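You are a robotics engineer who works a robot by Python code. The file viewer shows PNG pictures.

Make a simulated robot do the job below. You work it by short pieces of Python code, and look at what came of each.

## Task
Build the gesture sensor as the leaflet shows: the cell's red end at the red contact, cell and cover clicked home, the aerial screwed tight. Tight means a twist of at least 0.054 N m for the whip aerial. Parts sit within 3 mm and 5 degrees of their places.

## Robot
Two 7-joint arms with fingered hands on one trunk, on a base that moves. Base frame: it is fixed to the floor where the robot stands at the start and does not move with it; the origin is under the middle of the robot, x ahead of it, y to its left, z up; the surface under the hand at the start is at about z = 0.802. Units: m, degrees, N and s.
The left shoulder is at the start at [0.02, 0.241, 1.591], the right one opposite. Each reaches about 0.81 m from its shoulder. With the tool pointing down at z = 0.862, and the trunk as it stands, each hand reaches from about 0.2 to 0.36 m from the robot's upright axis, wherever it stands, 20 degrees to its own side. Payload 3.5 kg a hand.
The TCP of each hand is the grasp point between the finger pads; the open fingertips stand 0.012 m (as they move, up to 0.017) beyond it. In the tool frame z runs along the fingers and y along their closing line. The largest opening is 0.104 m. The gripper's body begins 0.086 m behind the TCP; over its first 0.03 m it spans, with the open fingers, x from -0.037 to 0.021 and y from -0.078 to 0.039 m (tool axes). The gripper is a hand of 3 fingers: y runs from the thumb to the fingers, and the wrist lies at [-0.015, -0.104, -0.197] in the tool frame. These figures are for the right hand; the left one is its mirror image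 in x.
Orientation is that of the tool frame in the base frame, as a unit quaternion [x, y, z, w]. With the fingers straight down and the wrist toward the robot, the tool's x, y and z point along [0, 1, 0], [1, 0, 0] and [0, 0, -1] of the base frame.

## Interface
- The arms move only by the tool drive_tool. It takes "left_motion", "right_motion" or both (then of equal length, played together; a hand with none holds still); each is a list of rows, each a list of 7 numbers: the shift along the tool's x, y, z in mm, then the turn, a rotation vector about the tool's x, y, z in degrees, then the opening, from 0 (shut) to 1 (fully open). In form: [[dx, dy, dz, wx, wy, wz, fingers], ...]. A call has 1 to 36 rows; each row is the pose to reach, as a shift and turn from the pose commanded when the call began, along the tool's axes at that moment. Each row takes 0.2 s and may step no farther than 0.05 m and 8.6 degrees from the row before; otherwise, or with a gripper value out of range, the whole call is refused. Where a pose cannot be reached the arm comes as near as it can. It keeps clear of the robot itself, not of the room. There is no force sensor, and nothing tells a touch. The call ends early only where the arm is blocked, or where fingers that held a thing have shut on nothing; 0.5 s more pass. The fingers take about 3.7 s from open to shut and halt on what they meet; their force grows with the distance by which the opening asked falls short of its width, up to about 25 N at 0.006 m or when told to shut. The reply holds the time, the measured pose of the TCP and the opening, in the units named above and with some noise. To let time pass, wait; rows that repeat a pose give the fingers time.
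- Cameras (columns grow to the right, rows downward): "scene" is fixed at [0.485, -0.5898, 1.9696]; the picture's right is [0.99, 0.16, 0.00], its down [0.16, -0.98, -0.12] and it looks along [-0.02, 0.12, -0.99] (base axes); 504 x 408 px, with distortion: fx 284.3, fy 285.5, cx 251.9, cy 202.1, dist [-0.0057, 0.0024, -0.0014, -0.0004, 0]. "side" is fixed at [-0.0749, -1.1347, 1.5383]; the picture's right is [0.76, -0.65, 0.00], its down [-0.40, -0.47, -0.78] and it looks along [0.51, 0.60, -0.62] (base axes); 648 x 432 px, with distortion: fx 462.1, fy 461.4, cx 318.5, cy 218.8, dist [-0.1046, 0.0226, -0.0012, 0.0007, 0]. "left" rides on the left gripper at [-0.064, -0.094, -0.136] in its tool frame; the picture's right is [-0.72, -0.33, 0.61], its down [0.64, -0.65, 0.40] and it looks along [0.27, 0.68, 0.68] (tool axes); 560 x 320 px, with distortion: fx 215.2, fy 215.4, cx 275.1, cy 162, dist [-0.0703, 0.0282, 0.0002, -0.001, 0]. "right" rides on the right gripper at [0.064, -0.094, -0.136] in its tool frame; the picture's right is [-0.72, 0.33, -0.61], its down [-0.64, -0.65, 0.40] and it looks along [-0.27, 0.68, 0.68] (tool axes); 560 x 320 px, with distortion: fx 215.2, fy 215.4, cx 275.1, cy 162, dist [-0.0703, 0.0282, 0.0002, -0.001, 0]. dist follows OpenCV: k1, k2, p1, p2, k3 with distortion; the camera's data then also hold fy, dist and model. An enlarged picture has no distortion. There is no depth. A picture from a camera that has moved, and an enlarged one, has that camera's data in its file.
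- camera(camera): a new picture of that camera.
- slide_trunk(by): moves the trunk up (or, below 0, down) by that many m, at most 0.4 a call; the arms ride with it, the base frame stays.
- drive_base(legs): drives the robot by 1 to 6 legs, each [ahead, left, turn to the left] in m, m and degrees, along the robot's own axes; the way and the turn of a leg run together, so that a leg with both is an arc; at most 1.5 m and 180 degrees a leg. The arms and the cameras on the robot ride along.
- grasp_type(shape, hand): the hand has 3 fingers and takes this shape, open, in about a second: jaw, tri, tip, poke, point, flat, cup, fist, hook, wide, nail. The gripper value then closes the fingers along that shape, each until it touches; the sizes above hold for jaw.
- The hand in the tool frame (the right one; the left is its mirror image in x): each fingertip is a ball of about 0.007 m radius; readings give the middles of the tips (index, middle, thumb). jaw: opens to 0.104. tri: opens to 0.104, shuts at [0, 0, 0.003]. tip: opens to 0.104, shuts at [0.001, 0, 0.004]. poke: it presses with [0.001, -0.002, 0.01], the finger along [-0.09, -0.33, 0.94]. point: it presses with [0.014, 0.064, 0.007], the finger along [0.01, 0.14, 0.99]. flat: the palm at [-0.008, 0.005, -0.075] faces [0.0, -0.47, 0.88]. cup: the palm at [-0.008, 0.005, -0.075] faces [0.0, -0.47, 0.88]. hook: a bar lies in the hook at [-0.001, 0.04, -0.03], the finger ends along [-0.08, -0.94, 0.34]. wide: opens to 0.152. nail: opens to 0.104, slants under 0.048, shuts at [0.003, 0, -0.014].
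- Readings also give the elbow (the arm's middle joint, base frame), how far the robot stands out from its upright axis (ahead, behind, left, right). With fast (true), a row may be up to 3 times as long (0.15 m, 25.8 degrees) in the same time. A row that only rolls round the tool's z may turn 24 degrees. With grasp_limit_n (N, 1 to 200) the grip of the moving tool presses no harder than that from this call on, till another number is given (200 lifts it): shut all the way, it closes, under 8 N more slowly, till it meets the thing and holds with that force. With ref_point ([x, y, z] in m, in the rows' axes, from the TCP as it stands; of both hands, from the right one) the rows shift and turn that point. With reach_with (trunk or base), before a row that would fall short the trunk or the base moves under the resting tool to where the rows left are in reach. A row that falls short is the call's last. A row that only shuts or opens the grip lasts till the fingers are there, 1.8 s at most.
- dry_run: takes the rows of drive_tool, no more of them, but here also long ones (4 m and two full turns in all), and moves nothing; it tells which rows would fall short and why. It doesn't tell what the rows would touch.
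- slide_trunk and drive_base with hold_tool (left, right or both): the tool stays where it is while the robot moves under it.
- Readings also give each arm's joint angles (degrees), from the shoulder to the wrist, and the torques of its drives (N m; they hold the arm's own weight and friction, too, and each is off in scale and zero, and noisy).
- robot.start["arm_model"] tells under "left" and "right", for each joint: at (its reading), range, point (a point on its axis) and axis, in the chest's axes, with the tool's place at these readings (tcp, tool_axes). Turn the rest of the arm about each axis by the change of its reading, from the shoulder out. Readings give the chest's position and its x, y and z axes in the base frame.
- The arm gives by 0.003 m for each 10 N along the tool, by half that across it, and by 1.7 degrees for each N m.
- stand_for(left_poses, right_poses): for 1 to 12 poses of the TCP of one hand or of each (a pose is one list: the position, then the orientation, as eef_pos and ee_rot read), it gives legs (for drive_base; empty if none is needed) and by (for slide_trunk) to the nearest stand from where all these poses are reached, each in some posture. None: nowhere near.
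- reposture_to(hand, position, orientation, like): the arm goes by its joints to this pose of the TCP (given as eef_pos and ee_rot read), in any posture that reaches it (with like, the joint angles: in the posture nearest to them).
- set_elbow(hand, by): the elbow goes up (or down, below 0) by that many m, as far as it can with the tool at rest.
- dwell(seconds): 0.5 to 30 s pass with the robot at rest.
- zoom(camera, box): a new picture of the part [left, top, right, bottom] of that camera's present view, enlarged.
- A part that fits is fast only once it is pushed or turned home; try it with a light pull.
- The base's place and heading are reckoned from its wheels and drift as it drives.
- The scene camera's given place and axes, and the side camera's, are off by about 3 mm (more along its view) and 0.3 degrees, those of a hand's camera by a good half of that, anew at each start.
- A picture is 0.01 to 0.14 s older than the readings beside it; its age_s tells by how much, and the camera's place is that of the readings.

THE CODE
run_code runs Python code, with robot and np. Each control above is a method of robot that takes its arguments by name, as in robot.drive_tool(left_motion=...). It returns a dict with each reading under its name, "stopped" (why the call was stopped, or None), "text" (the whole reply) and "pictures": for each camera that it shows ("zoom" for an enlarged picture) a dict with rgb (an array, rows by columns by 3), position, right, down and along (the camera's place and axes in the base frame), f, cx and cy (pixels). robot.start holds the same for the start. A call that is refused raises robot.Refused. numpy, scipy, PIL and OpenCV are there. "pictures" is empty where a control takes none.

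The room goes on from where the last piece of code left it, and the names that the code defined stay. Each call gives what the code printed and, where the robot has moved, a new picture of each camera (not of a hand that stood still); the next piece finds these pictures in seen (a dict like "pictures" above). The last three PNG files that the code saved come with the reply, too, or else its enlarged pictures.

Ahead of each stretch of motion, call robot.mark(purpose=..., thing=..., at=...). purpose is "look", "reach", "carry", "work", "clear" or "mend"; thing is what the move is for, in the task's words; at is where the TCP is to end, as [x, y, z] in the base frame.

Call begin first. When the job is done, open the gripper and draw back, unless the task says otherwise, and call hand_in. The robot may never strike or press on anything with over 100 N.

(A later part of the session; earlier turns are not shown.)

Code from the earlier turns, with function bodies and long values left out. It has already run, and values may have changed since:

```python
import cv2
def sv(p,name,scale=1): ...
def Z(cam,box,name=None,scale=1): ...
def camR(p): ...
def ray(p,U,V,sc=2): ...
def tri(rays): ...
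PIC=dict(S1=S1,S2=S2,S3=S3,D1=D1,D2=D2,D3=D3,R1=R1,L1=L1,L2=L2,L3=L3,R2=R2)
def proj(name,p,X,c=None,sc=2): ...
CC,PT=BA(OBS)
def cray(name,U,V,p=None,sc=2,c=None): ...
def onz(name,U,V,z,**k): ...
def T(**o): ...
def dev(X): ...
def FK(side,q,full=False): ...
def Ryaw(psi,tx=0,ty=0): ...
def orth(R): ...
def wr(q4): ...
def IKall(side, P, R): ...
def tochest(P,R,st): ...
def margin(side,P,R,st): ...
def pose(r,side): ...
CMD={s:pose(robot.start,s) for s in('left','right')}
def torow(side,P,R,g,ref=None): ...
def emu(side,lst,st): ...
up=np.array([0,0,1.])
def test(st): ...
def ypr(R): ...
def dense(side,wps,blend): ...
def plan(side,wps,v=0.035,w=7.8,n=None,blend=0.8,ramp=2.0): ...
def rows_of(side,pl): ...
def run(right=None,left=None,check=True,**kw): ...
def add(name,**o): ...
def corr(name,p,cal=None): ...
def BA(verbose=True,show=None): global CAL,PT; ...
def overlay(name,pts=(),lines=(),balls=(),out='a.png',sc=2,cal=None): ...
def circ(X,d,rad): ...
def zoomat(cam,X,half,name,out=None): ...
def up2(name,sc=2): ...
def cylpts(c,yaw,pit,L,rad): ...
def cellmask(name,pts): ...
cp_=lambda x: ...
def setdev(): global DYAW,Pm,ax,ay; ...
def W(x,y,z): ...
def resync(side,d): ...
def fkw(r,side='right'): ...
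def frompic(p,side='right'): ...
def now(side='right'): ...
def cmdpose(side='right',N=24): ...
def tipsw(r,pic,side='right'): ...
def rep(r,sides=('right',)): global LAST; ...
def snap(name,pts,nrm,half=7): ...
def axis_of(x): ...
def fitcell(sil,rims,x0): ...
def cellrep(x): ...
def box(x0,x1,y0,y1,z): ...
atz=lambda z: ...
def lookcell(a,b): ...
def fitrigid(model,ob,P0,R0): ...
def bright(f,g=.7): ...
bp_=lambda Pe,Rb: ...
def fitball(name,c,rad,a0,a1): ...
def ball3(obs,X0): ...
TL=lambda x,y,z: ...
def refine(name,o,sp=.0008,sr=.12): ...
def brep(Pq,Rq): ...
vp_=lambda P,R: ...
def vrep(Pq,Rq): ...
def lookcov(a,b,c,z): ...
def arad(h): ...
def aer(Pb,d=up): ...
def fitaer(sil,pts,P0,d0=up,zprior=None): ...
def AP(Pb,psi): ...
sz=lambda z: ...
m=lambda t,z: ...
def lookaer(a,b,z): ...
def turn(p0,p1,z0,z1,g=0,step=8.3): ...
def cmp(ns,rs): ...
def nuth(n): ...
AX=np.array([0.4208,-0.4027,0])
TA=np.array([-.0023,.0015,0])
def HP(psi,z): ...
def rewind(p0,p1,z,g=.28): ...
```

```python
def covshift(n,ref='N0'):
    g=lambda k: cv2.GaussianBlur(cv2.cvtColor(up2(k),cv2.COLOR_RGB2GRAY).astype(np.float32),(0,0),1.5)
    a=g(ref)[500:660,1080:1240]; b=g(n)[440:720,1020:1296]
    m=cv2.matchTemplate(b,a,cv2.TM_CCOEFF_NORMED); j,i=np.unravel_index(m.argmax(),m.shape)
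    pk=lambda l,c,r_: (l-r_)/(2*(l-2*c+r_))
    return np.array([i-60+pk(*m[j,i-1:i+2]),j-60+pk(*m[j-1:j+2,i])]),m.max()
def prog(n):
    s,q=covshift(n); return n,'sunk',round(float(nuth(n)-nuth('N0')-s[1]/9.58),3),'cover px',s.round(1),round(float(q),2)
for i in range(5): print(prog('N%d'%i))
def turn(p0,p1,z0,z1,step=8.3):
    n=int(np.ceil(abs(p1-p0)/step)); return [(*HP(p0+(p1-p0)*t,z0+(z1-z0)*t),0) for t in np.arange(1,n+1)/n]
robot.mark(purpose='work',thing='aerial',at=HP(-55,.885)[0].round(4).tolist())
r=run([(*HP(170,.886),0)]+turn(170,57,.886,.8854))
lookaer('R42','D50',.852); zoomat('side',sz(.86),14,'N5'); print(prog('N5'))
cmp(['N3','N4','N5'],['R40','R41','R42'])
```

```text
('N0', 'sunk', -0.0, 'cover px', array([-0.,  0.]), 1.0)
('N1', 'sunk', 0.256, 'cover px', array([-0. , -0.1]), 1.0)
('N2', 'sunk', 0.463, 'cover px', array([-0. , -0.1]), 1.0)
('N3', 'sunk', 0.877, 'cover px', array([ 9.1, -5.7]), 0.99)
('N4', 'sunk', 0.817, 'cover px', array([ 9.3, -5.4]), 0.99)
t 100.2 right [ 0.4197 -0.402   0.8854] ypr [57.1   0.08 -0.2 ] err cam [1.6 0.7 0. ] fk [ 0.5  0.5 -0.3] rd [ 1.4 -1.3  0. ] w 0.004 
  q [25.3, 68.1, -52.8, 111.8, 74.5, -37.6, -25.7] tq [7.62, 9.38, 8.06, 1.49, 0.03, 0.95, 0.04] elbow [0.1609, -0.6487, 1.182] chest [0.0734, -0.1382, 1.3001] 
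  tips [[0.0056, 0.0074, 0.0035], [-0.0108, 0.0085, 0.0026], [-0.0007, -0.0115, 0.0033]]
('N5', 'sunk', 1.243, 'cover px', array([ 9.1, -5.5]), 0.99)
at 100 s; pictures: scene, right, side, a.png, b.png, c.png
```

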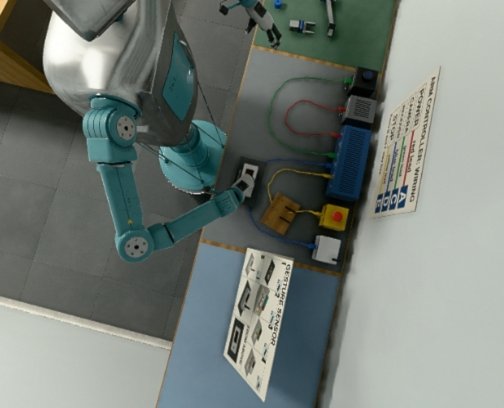

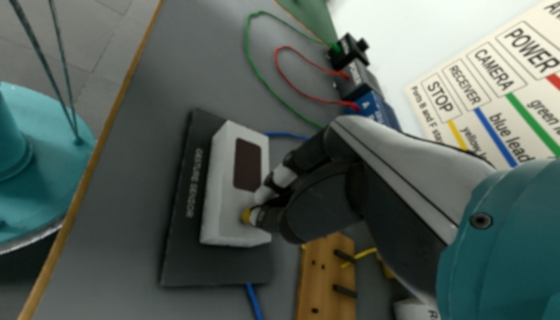

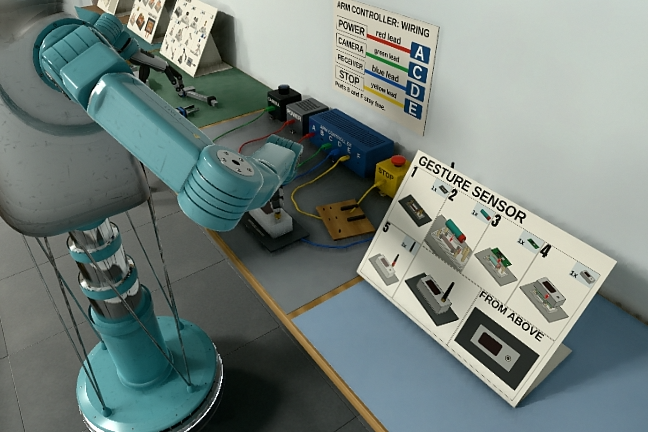

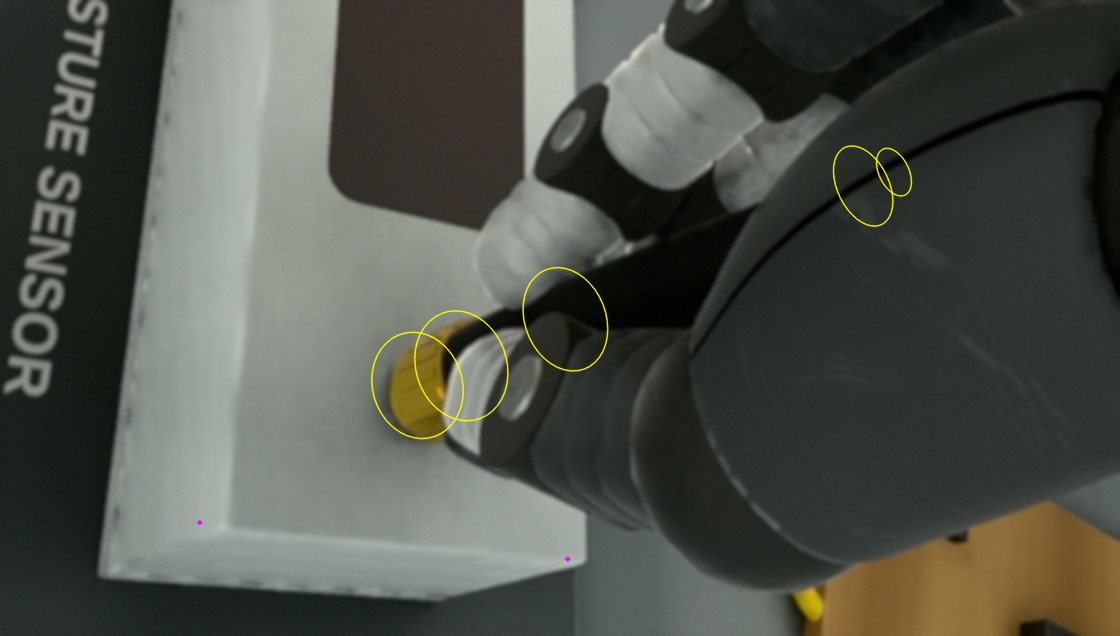

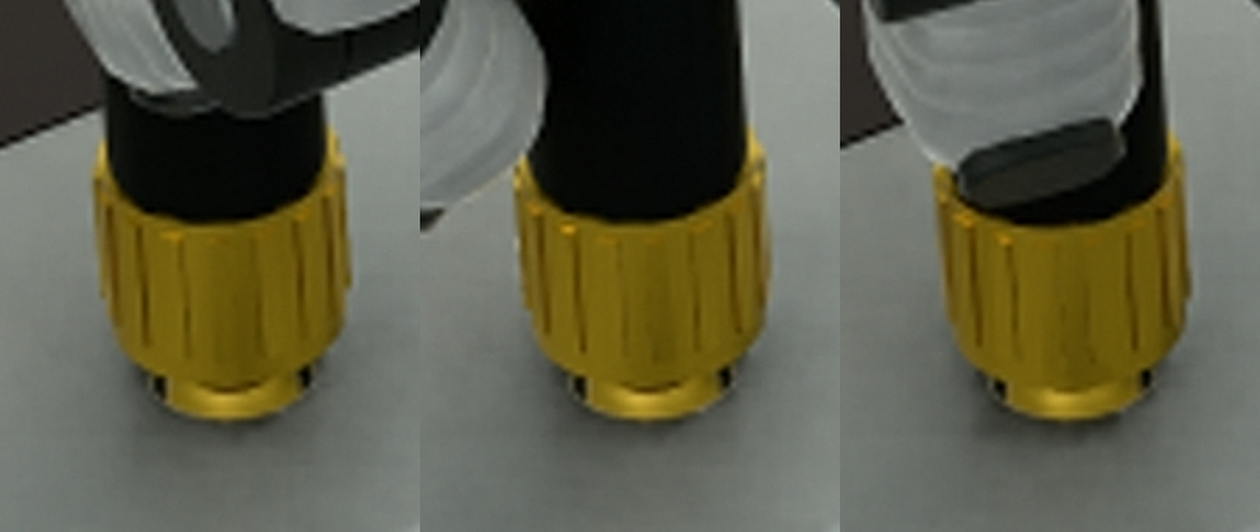

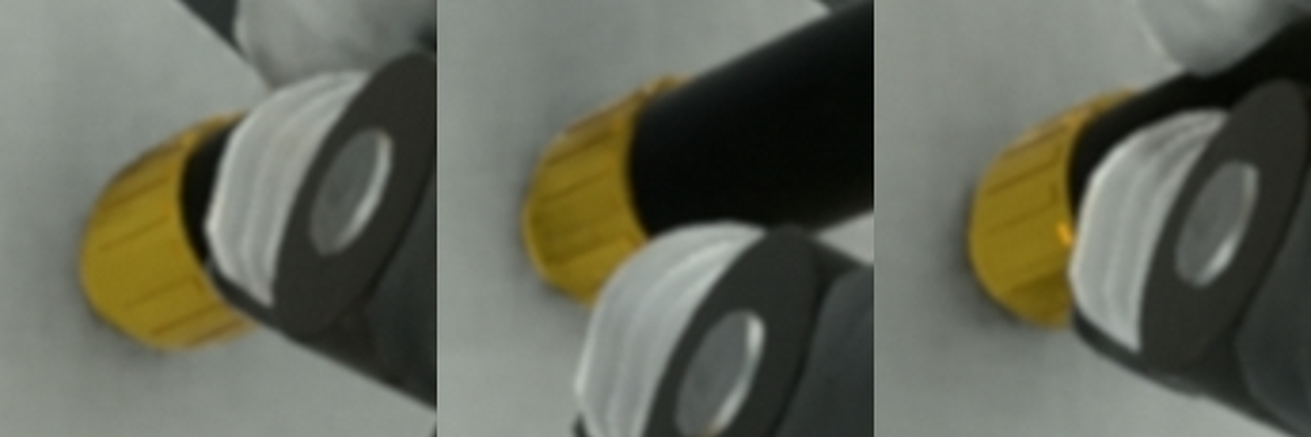

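```python
r=run(turn(57,-62,.8854,.885))
lookaer('R43','D51',.852); zoomat('side',sz(.86),14,'N6'); print(prog('N6'))
cmp(['N4','N5','N6'],['R41','R42','R43'])
```

```text
t 103.7 right [ 0.4211 -0.4006  0.8849] ypr [-62.1   -0.13  -0.05] err cam [-1.1 -0.3 -0.1] fk [ 0.  -0.   0.4] rd [ 2.  -0.5  0.5] w 0.0038 
  q [9.8, 24.0, -33.0, 117.9, -14.8, -112.5, 89.6] tq [5.54, 1.19, 2.41, 2.81, -0.04, -0.06, 0.03] elbow [0.1481, -0.4881, 1.0217] chest [0.0727, -0.1386, 1.3002] 
  tips [[0.0054, 0.0076, 0.004], [-0.011, 0.009, 0.0043], [0.0003, -0.0093, 0.0031]]
('N6', 'sunk', 1.538, 'cover px', array([ 9.3, -5.3]), 0.99)
at 104 s; pictures: scene, right, side, a.png, b.png, c.png
```

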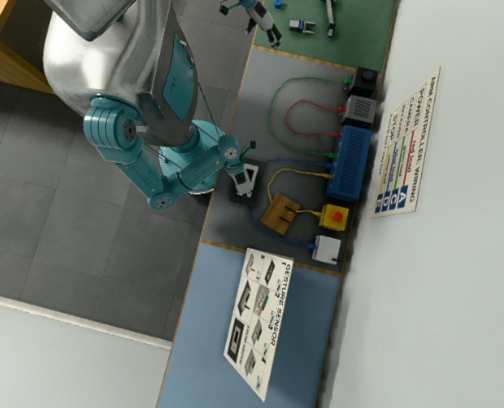

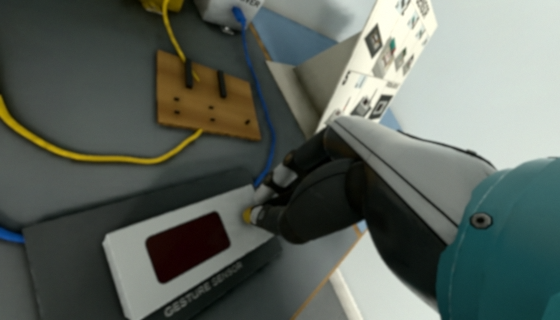

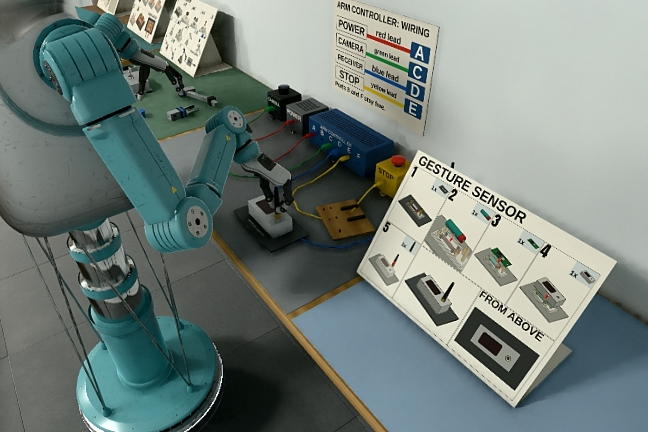

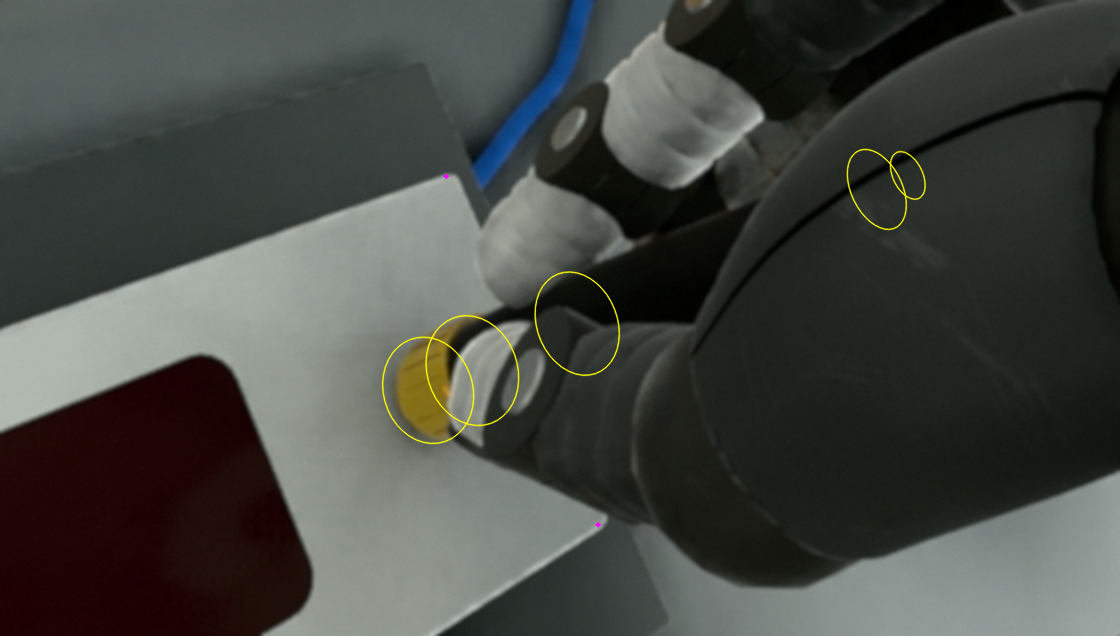

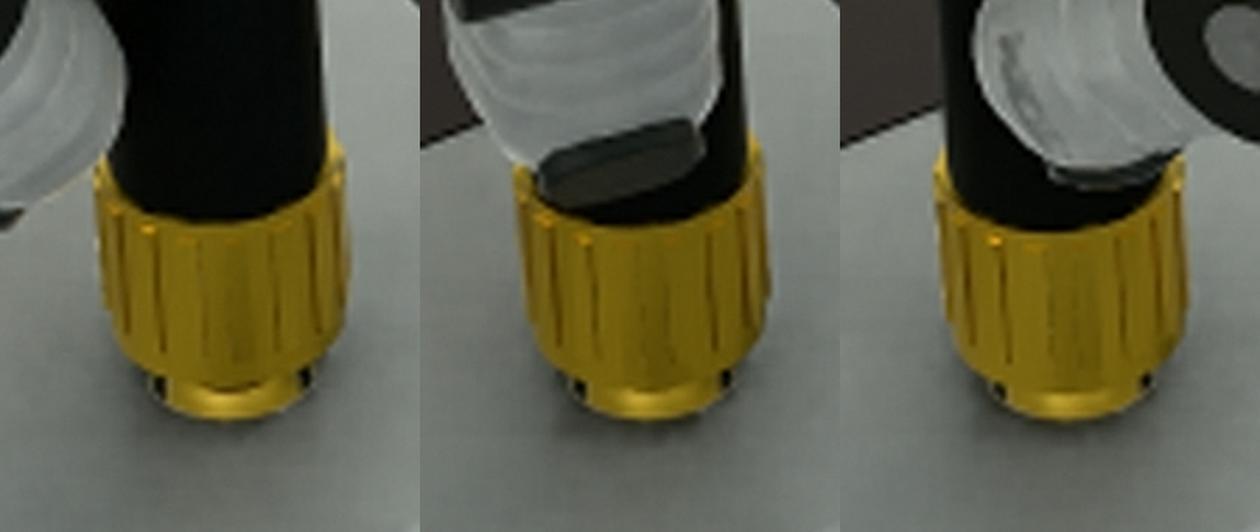

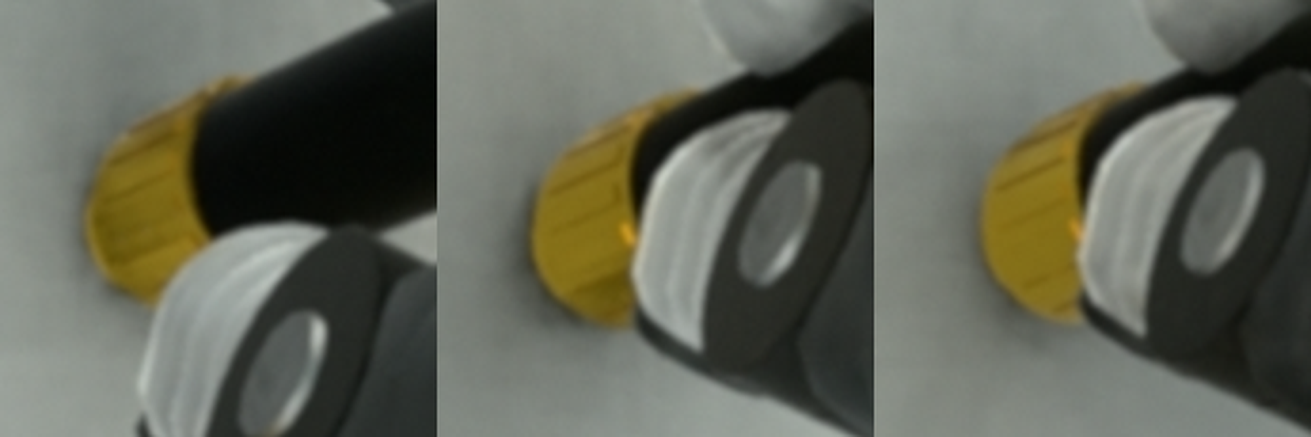

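```python
robot.mark(purpose='work',thing='aerial',at=HP(170,.8855)[0].round(4).tolist())
r=run(rewind(-62,170,.8855,g=.25)+[(*HP(170,.8855),0)])
zoomat('right',now()[0],80,'R44'); zoomat('side',sz(.86),14,'N7'); print(prog('N7'))
robot.mark(purpose='work',thing='aerial',at=HP(-62,.885)[0].round(4).tolist())
r=run(turn(170,69,.8855,.8852))
lookaer('R45','D52',.852); zoomat('side',sz(.86),14,'N8'); print(prog('N8'))
cmp(['N6','N7','N8'],['R43','R44','R45'])
```

```text
t 109.7 right [ 0.4204 -0.4059  0.8841] ypr [170.13   0.07  -0.04] err cam [-0.7 -0.7 -1.4] fk [ 0.3 -3.3 -0.2] rd [-0.3 -2.1 -0.1] w 0.0025 
  q [57.4, 40.6, -74.1, 78.9, 92.0, -102.0, -132.8] tq [13.07, 2.65, 6.83, 0.83, 0.5, -0.3, -0.03] elbow [0.2982, -0.5538, 1.1614] chest [0.0737, -0.1401, 1.3004] 
  tips [[0.0062, 0.0069, 0.0036], [-0.011, 0.009, 0.0043], [0.0003, -0.0093, 0.0031]]
('N7', 'sunk', 1.549, 'cover px', array([ 9.3, -5.4]), 0.99)
t 112.7 right [ 0.4184 -0.4036  0.8852] ypr [68.88  0.05 -0.05] err cam [ 0.3 -0.3 -0. ] fk [ 0.1 -1.3 -0.1] rd [-0.1  0.8  0.4] w 0.0016 
  q [36.2, 68.1, -63.3, 107.1, 89.9, -39.9, -46.1] tq [8.86, 9.01, 8.66, 1.2, 0.15, 0.85, 0.04] elbow [0.179, -0.6515, 1.191] chest [0.0736, -0.1399, 1.3001] 
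  tips [[0.0062, 0.0057, 0.0043], [-0.0119, 0.0093, 0.0049], [0.0003, -0.0093, 0.0031]]
('N8', 'sunk', 1.934, 'cover px', array([19.8, -8.7]), 0.98)
at 113 s; pictures: scene, right, side, a.png, b.png, c.png
```

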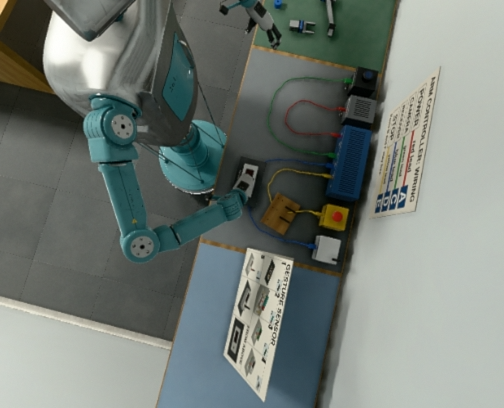

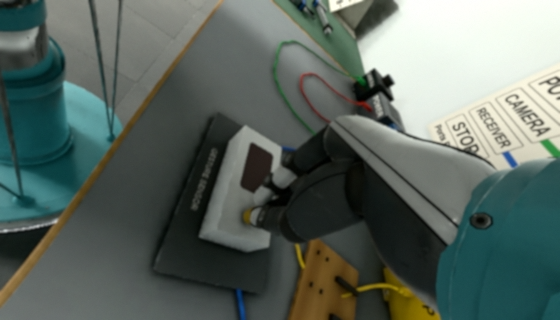

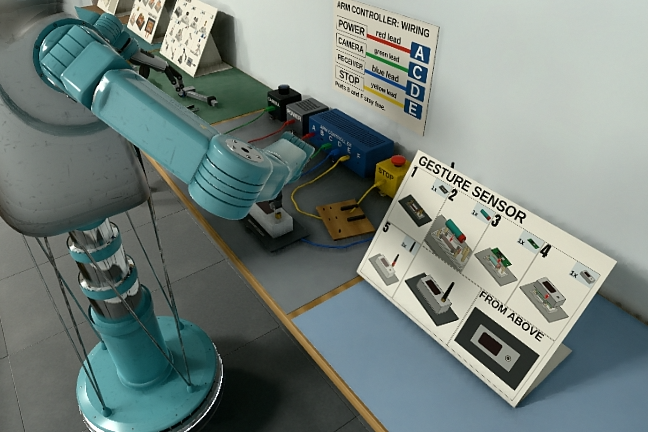

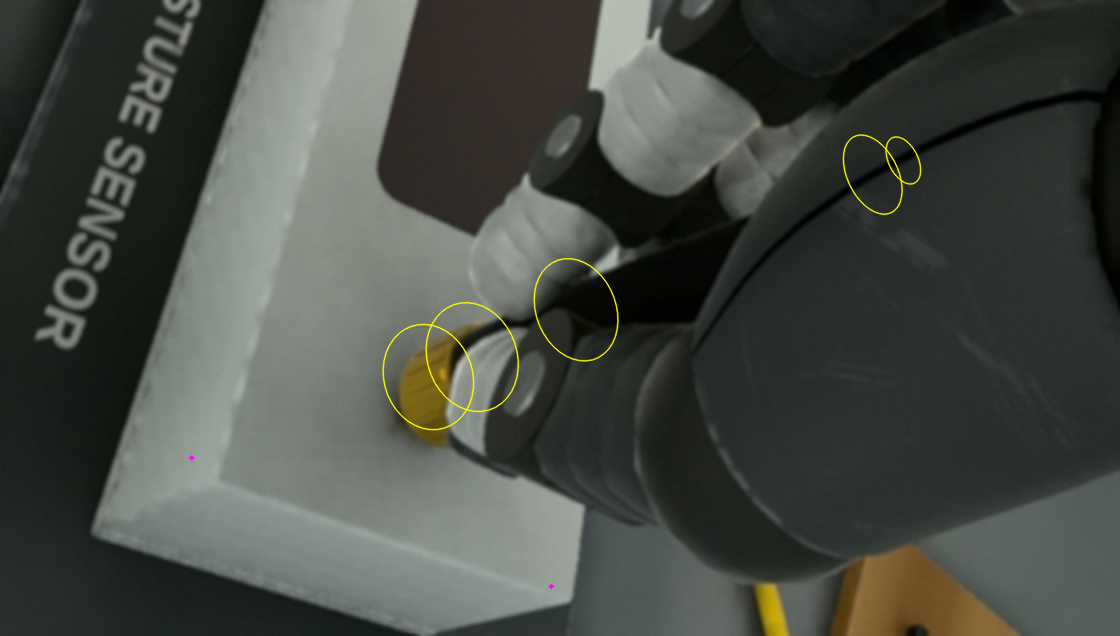

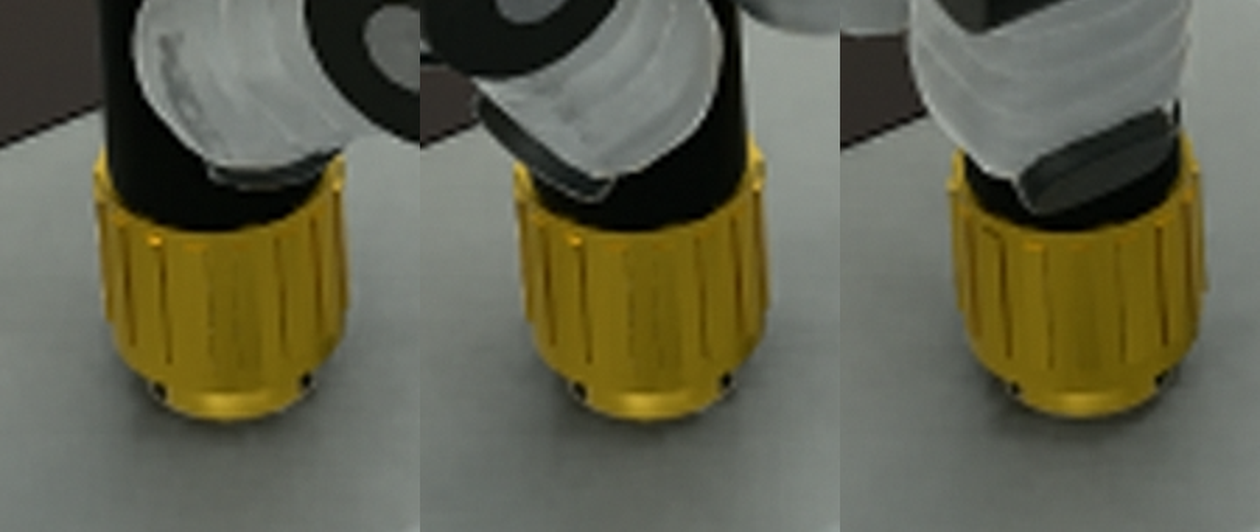

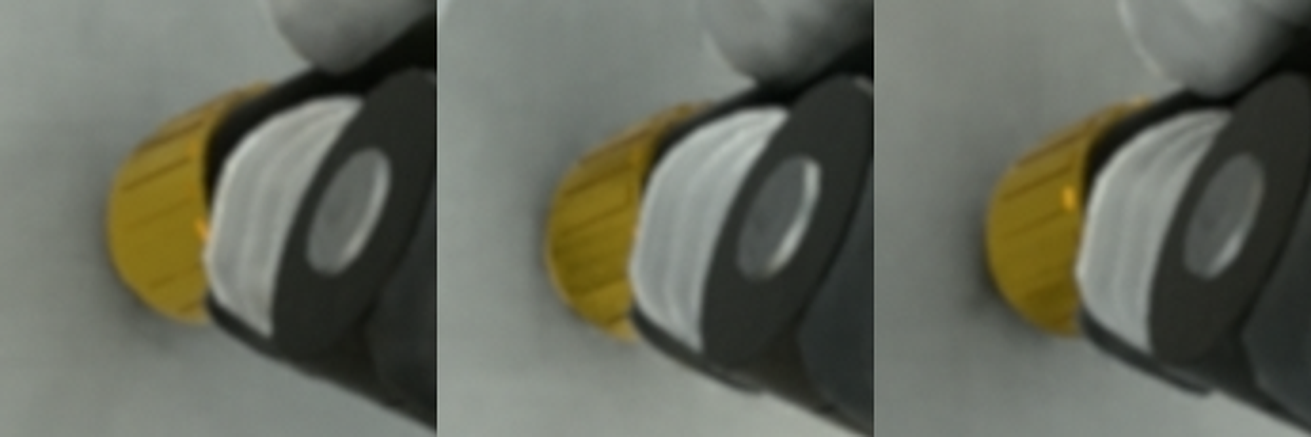

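```python
def basemove(n):
    s,_=covshift(n); uv=proj('D',PIC['N0'],PT['sv3']); return onz('D',*(uv+s),PT['sv3'][2],p=PIC['N0'])-PT['sv3']
print(basemove('N4'),basemove('N8'))
AX=np.array([0.4208,-0.4027,0])+basemove('N8')-basemove('N4')+[.0002,0,0]
r=run(turn(69,-62,.8852,.885))
lookaer('R46','D53',.852); zoomat('side',sz(.86),14,'N9'); print(prog('N9'))
cmp(['N7','N8','N9'],['R44','R45','R46'])
```

```text
[0.001  0.0001 0.    ] [ 0.002  -0.0002  0.    ]
t 116.5 right [ 0.4229 -0.4015  0.8835] ypr [-62.23  -0.19   0.26] err cam [-0.3 -0.9 -1.5] fk [ 0.8 -1.2 -0.7] rd [ 0.9 -1.5 -1. ] w 0.0024 
  q [14.5, 30.1, -40.0, 117.8, -7.1, -113.5, 98.4] tq [5.4, 3.98, 3.17, 1.86, -0.47, -1.29, -0.07] elbow [0.1708, -0.5148, 1.0392] chest [0.0741, -0.1388, 1.3003] 
  tips [[0.0059, 0.0057, 0.003], [-0.0114, 0.008, 0.0041], [0.0003, -0.0093, 0.0031]]
('N9', 'sunk', 2.275, 'cover px', array([17.6,  0.4]), 0.99)
at 117 s; pictures: scene, right, side, a.png, b.png, c.png
```

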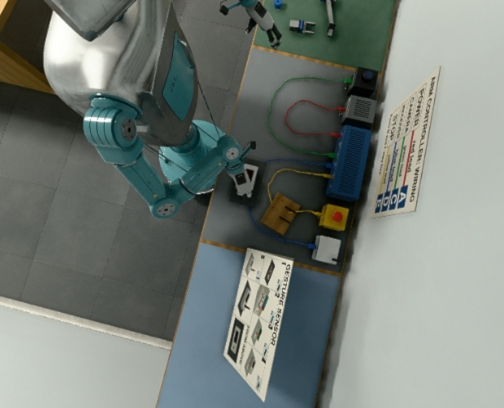

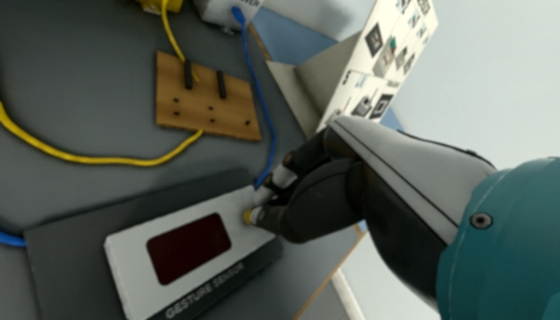

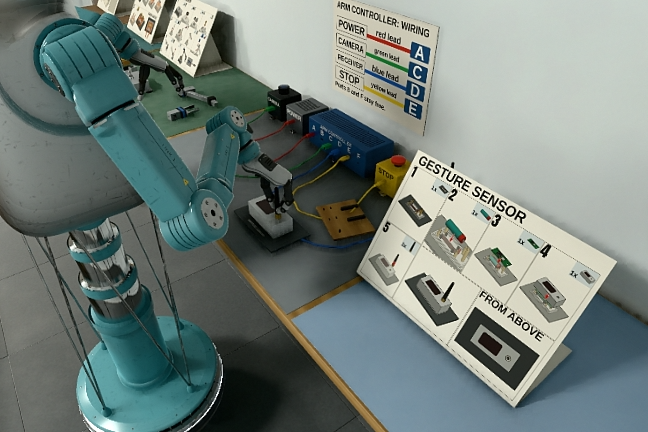

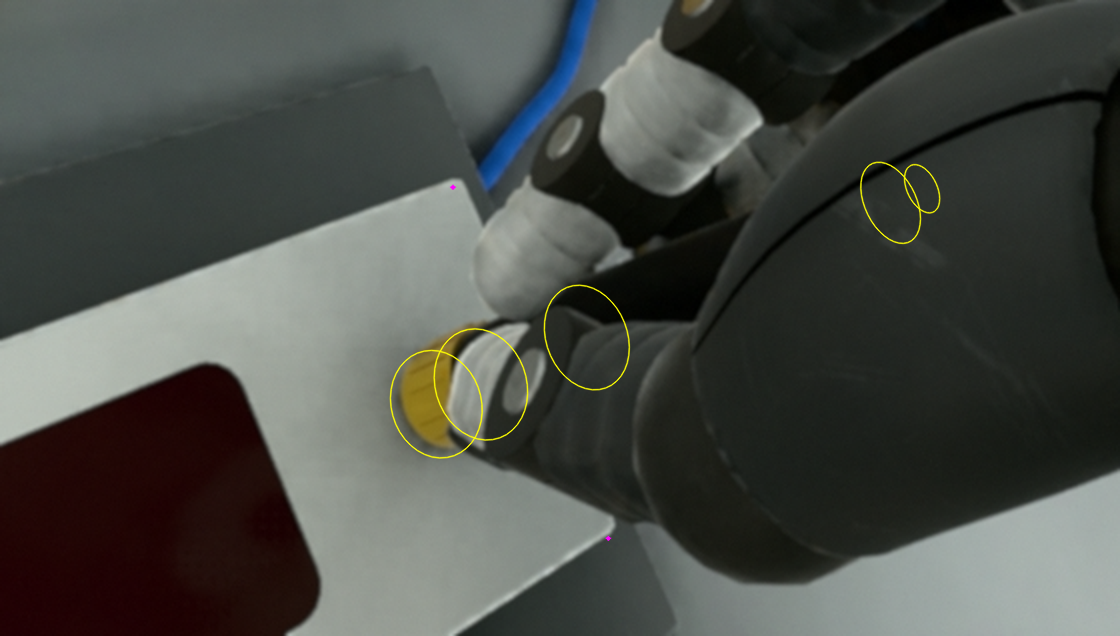

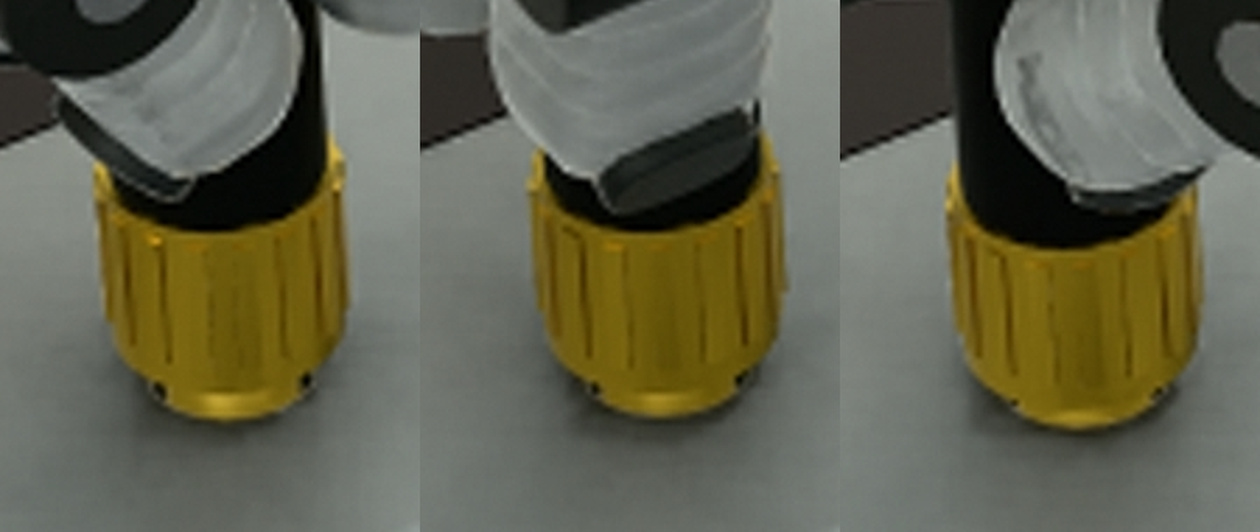

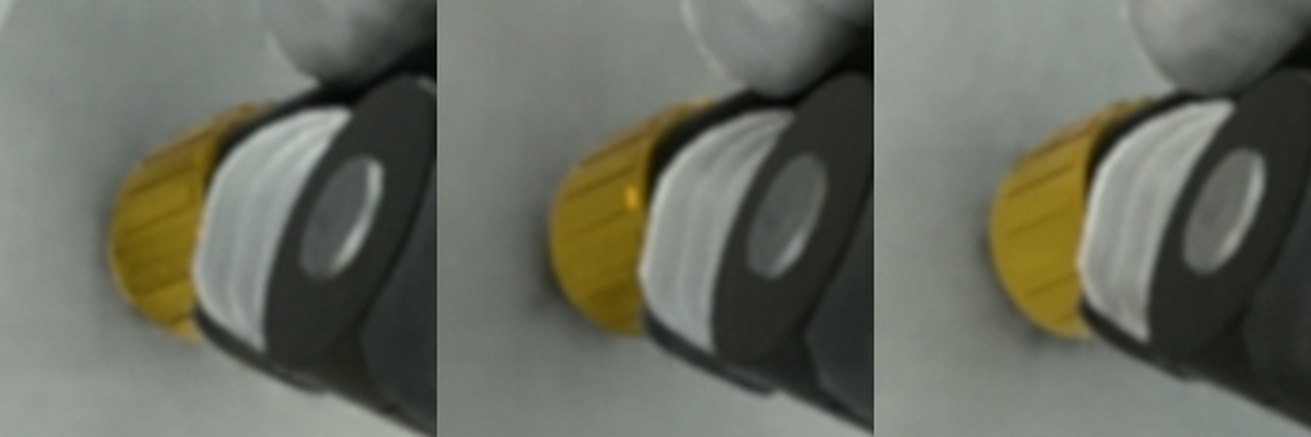

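```python
TA=np.array([-.0028,.0013,0])
def upd(n):
    global AX
    AX=np.array([0.4210,-0.4025,0])+basemove(n)-basemove('N4'); print('axis',AX)
upd('N9')
robot.mark(purpose='work',thing='aerial',at=HP(170,.885)[0].round(4).tolist())
r=run(rewind(-62,170,.885,g=.25)+[(*HP(170,.885),0)])
zoomat('right',now()[0],80,'R47'); zoomat('side',sz(.86),14,'N10'); print(prog('N10'))
robot.mark(purpose='work',thing='aerial',at=HP(-55,.8843)[0].round(4).tolist())
r=run(turn(170,69,.885,.8847))
lookaer('R48','D54',.851); zoomat('side',sz(.86),14,'N11'); print(prog('N11'))
cmp(['N9','N10','N11'],['R46','R47','R48'])
```

```text
axis [ 0.421  -0.4036  0.    ]
t 122.5 right [ 0.4199 -0.4063  0.8832] ypr [169.95   0.02   0.09] err cam [-1.2  0.3 -1.8] fk [-1.8 -0.9 -0.1] rd [-1.   0.1 -1.2] w 0.0076 
  q [60.8, 41.1, -80.0, 78.9, 95.2, -99.0, -132.7] tq [14.76, 2.89, 7.79, 0.55, 0.11, -0.21, 0.02] elbow [0.3045, -0.5564, 1.1689] chest [0.0723, -0.1394, 1.301] 
  tips [[0.005, 0.0065, 0.0038], [-0.0112, 0.0072, 0.0036], [-0.0004, -0.012, 0.0021]]
('N10', 'sunk', 2.193, 'cover px', array([17.9,  0.8]), 0.99)
t 125.4 right [ 0.4187 -0.4018  0.8836] ypr [68.99 -0.06 -0.01] err cam [ 0.7  1.9 -1.1] fk [ 1.6  1.4 -0.8] rd [ 1.7  1.3 -0.2] w 0.0069 
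  q [42.3, 68.7, -71.1, 106.5, 92.2, -37.1, -47.0] tq [8.45, 9.91, 7.8, 0.38, -0.18, 0.44, -0.01] elbow [0.1871, -0.6503, 1.1982] chest [0.0735, -0.138, 1.3007] 
  tips [[0.006, 0.0058, 0.0039], [-0.0097, 0.0074, 0.0042], [-0.0004, -0.012, 0.0021]]
('N11', 'sunk', 2.695, 'cover px', array([17.7,  0.2]), 0.99)
at 125 s; pictures: scene, right, side, a.png, b.png, c.png
```

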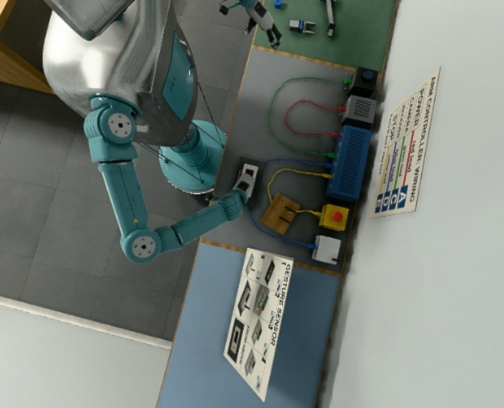

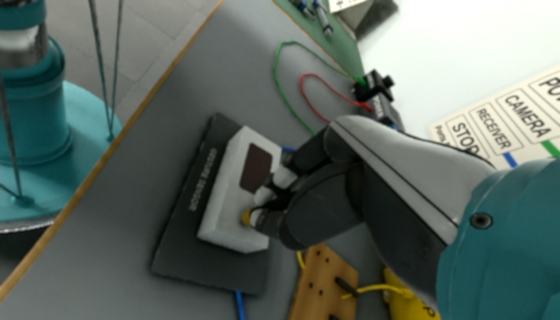

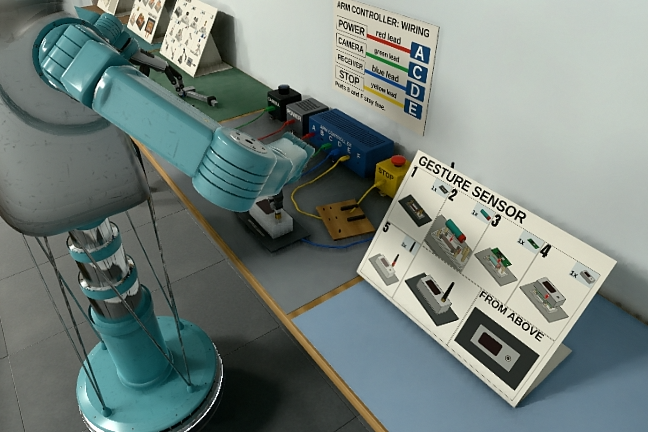

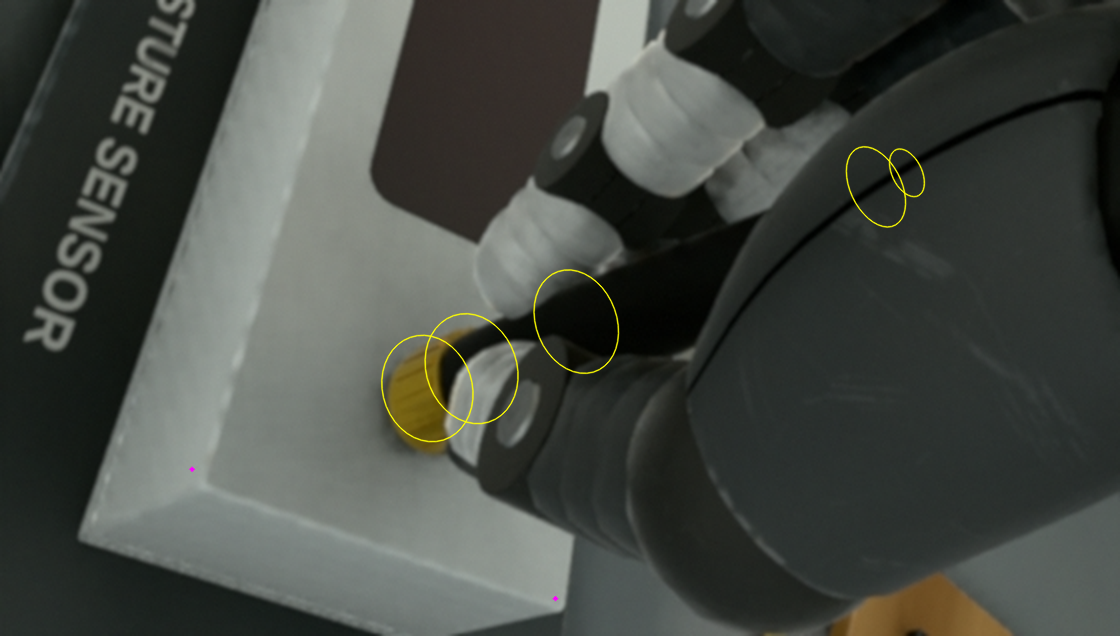

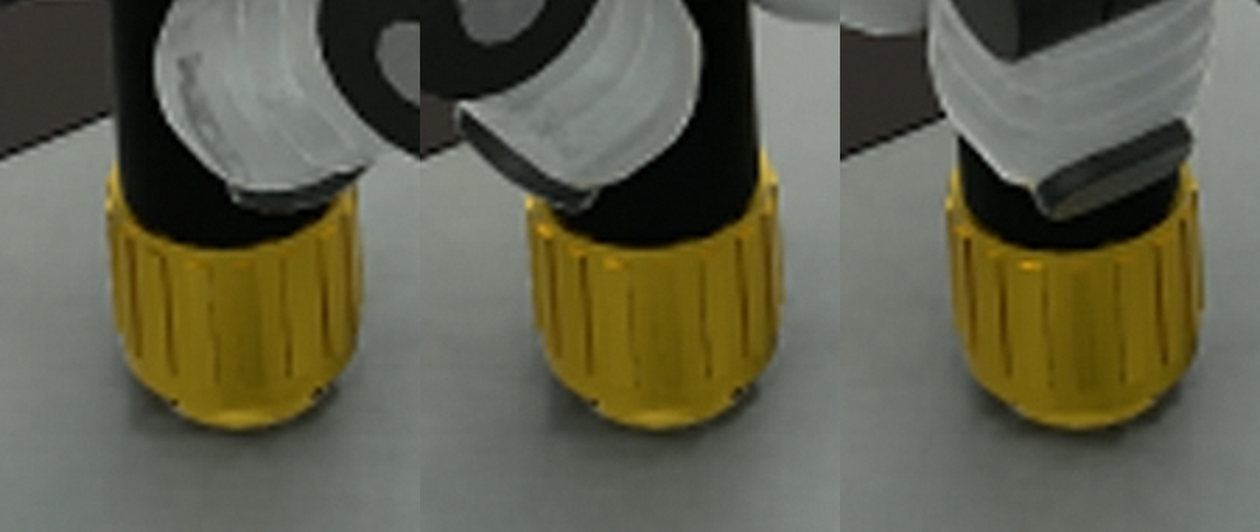

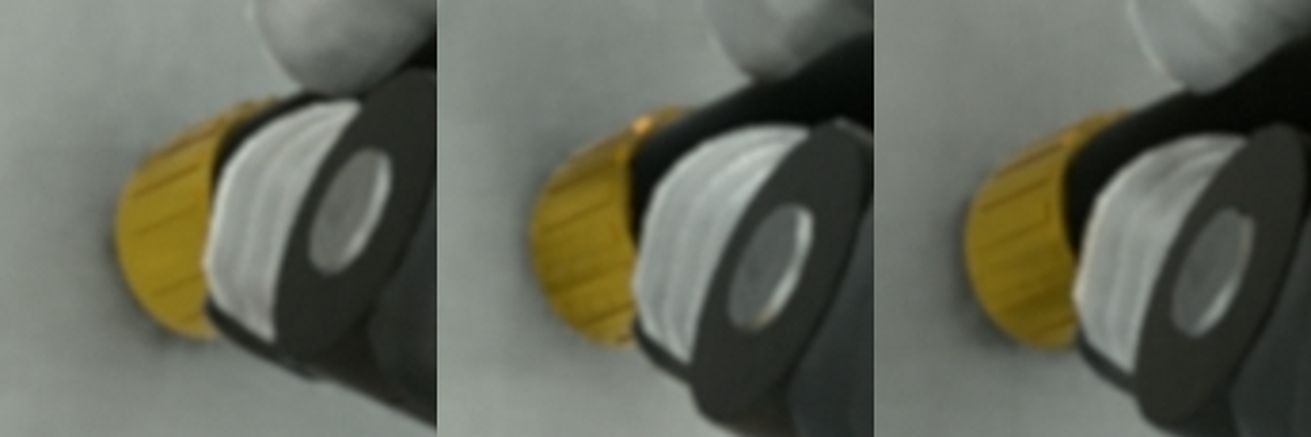

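```python
r=run(turn(69,-55,.8847,.8843))
lookaer('R49','D55',.851); zoomat('side',sz(.86),14,'N12'); print(prog('N12'))
cmp(['N10','N11','N12'],['R47','R48','R49'])
```

```text
t 128.8 right [ 0.4234 -0.4026  0.8838] ypr [-55.31  -0.58   0.23] err cam [ 0.8 -1.7 -0.5] fk [ 1.2 -3.9  0.9] rd [ 1.4 -2.6 -0.2] w 0.0046 
  q [18.5, 37.1, -47.5, 119.9, -1.2, -109.8, 101.2] tq [7.72, 1.57, 3.75, 2.9, 0.02, 0.85, 0.09] elbow [0.1795, -0.5432, 1.0585] chest [0.0734, -0.1409, 1.3007] 
  tips [[0.0066, 0.0057, 0.0043], [-0.0106, 0.0072, 0.0043], [0.0007, -0.0117, 0.0017]]
('N12', 'sunk', 2.648, 'cover px', array([17.9,  0.5]), 0.99)
at 129 s; pictures: scene, right, side, a.png, b.png, c.png
```

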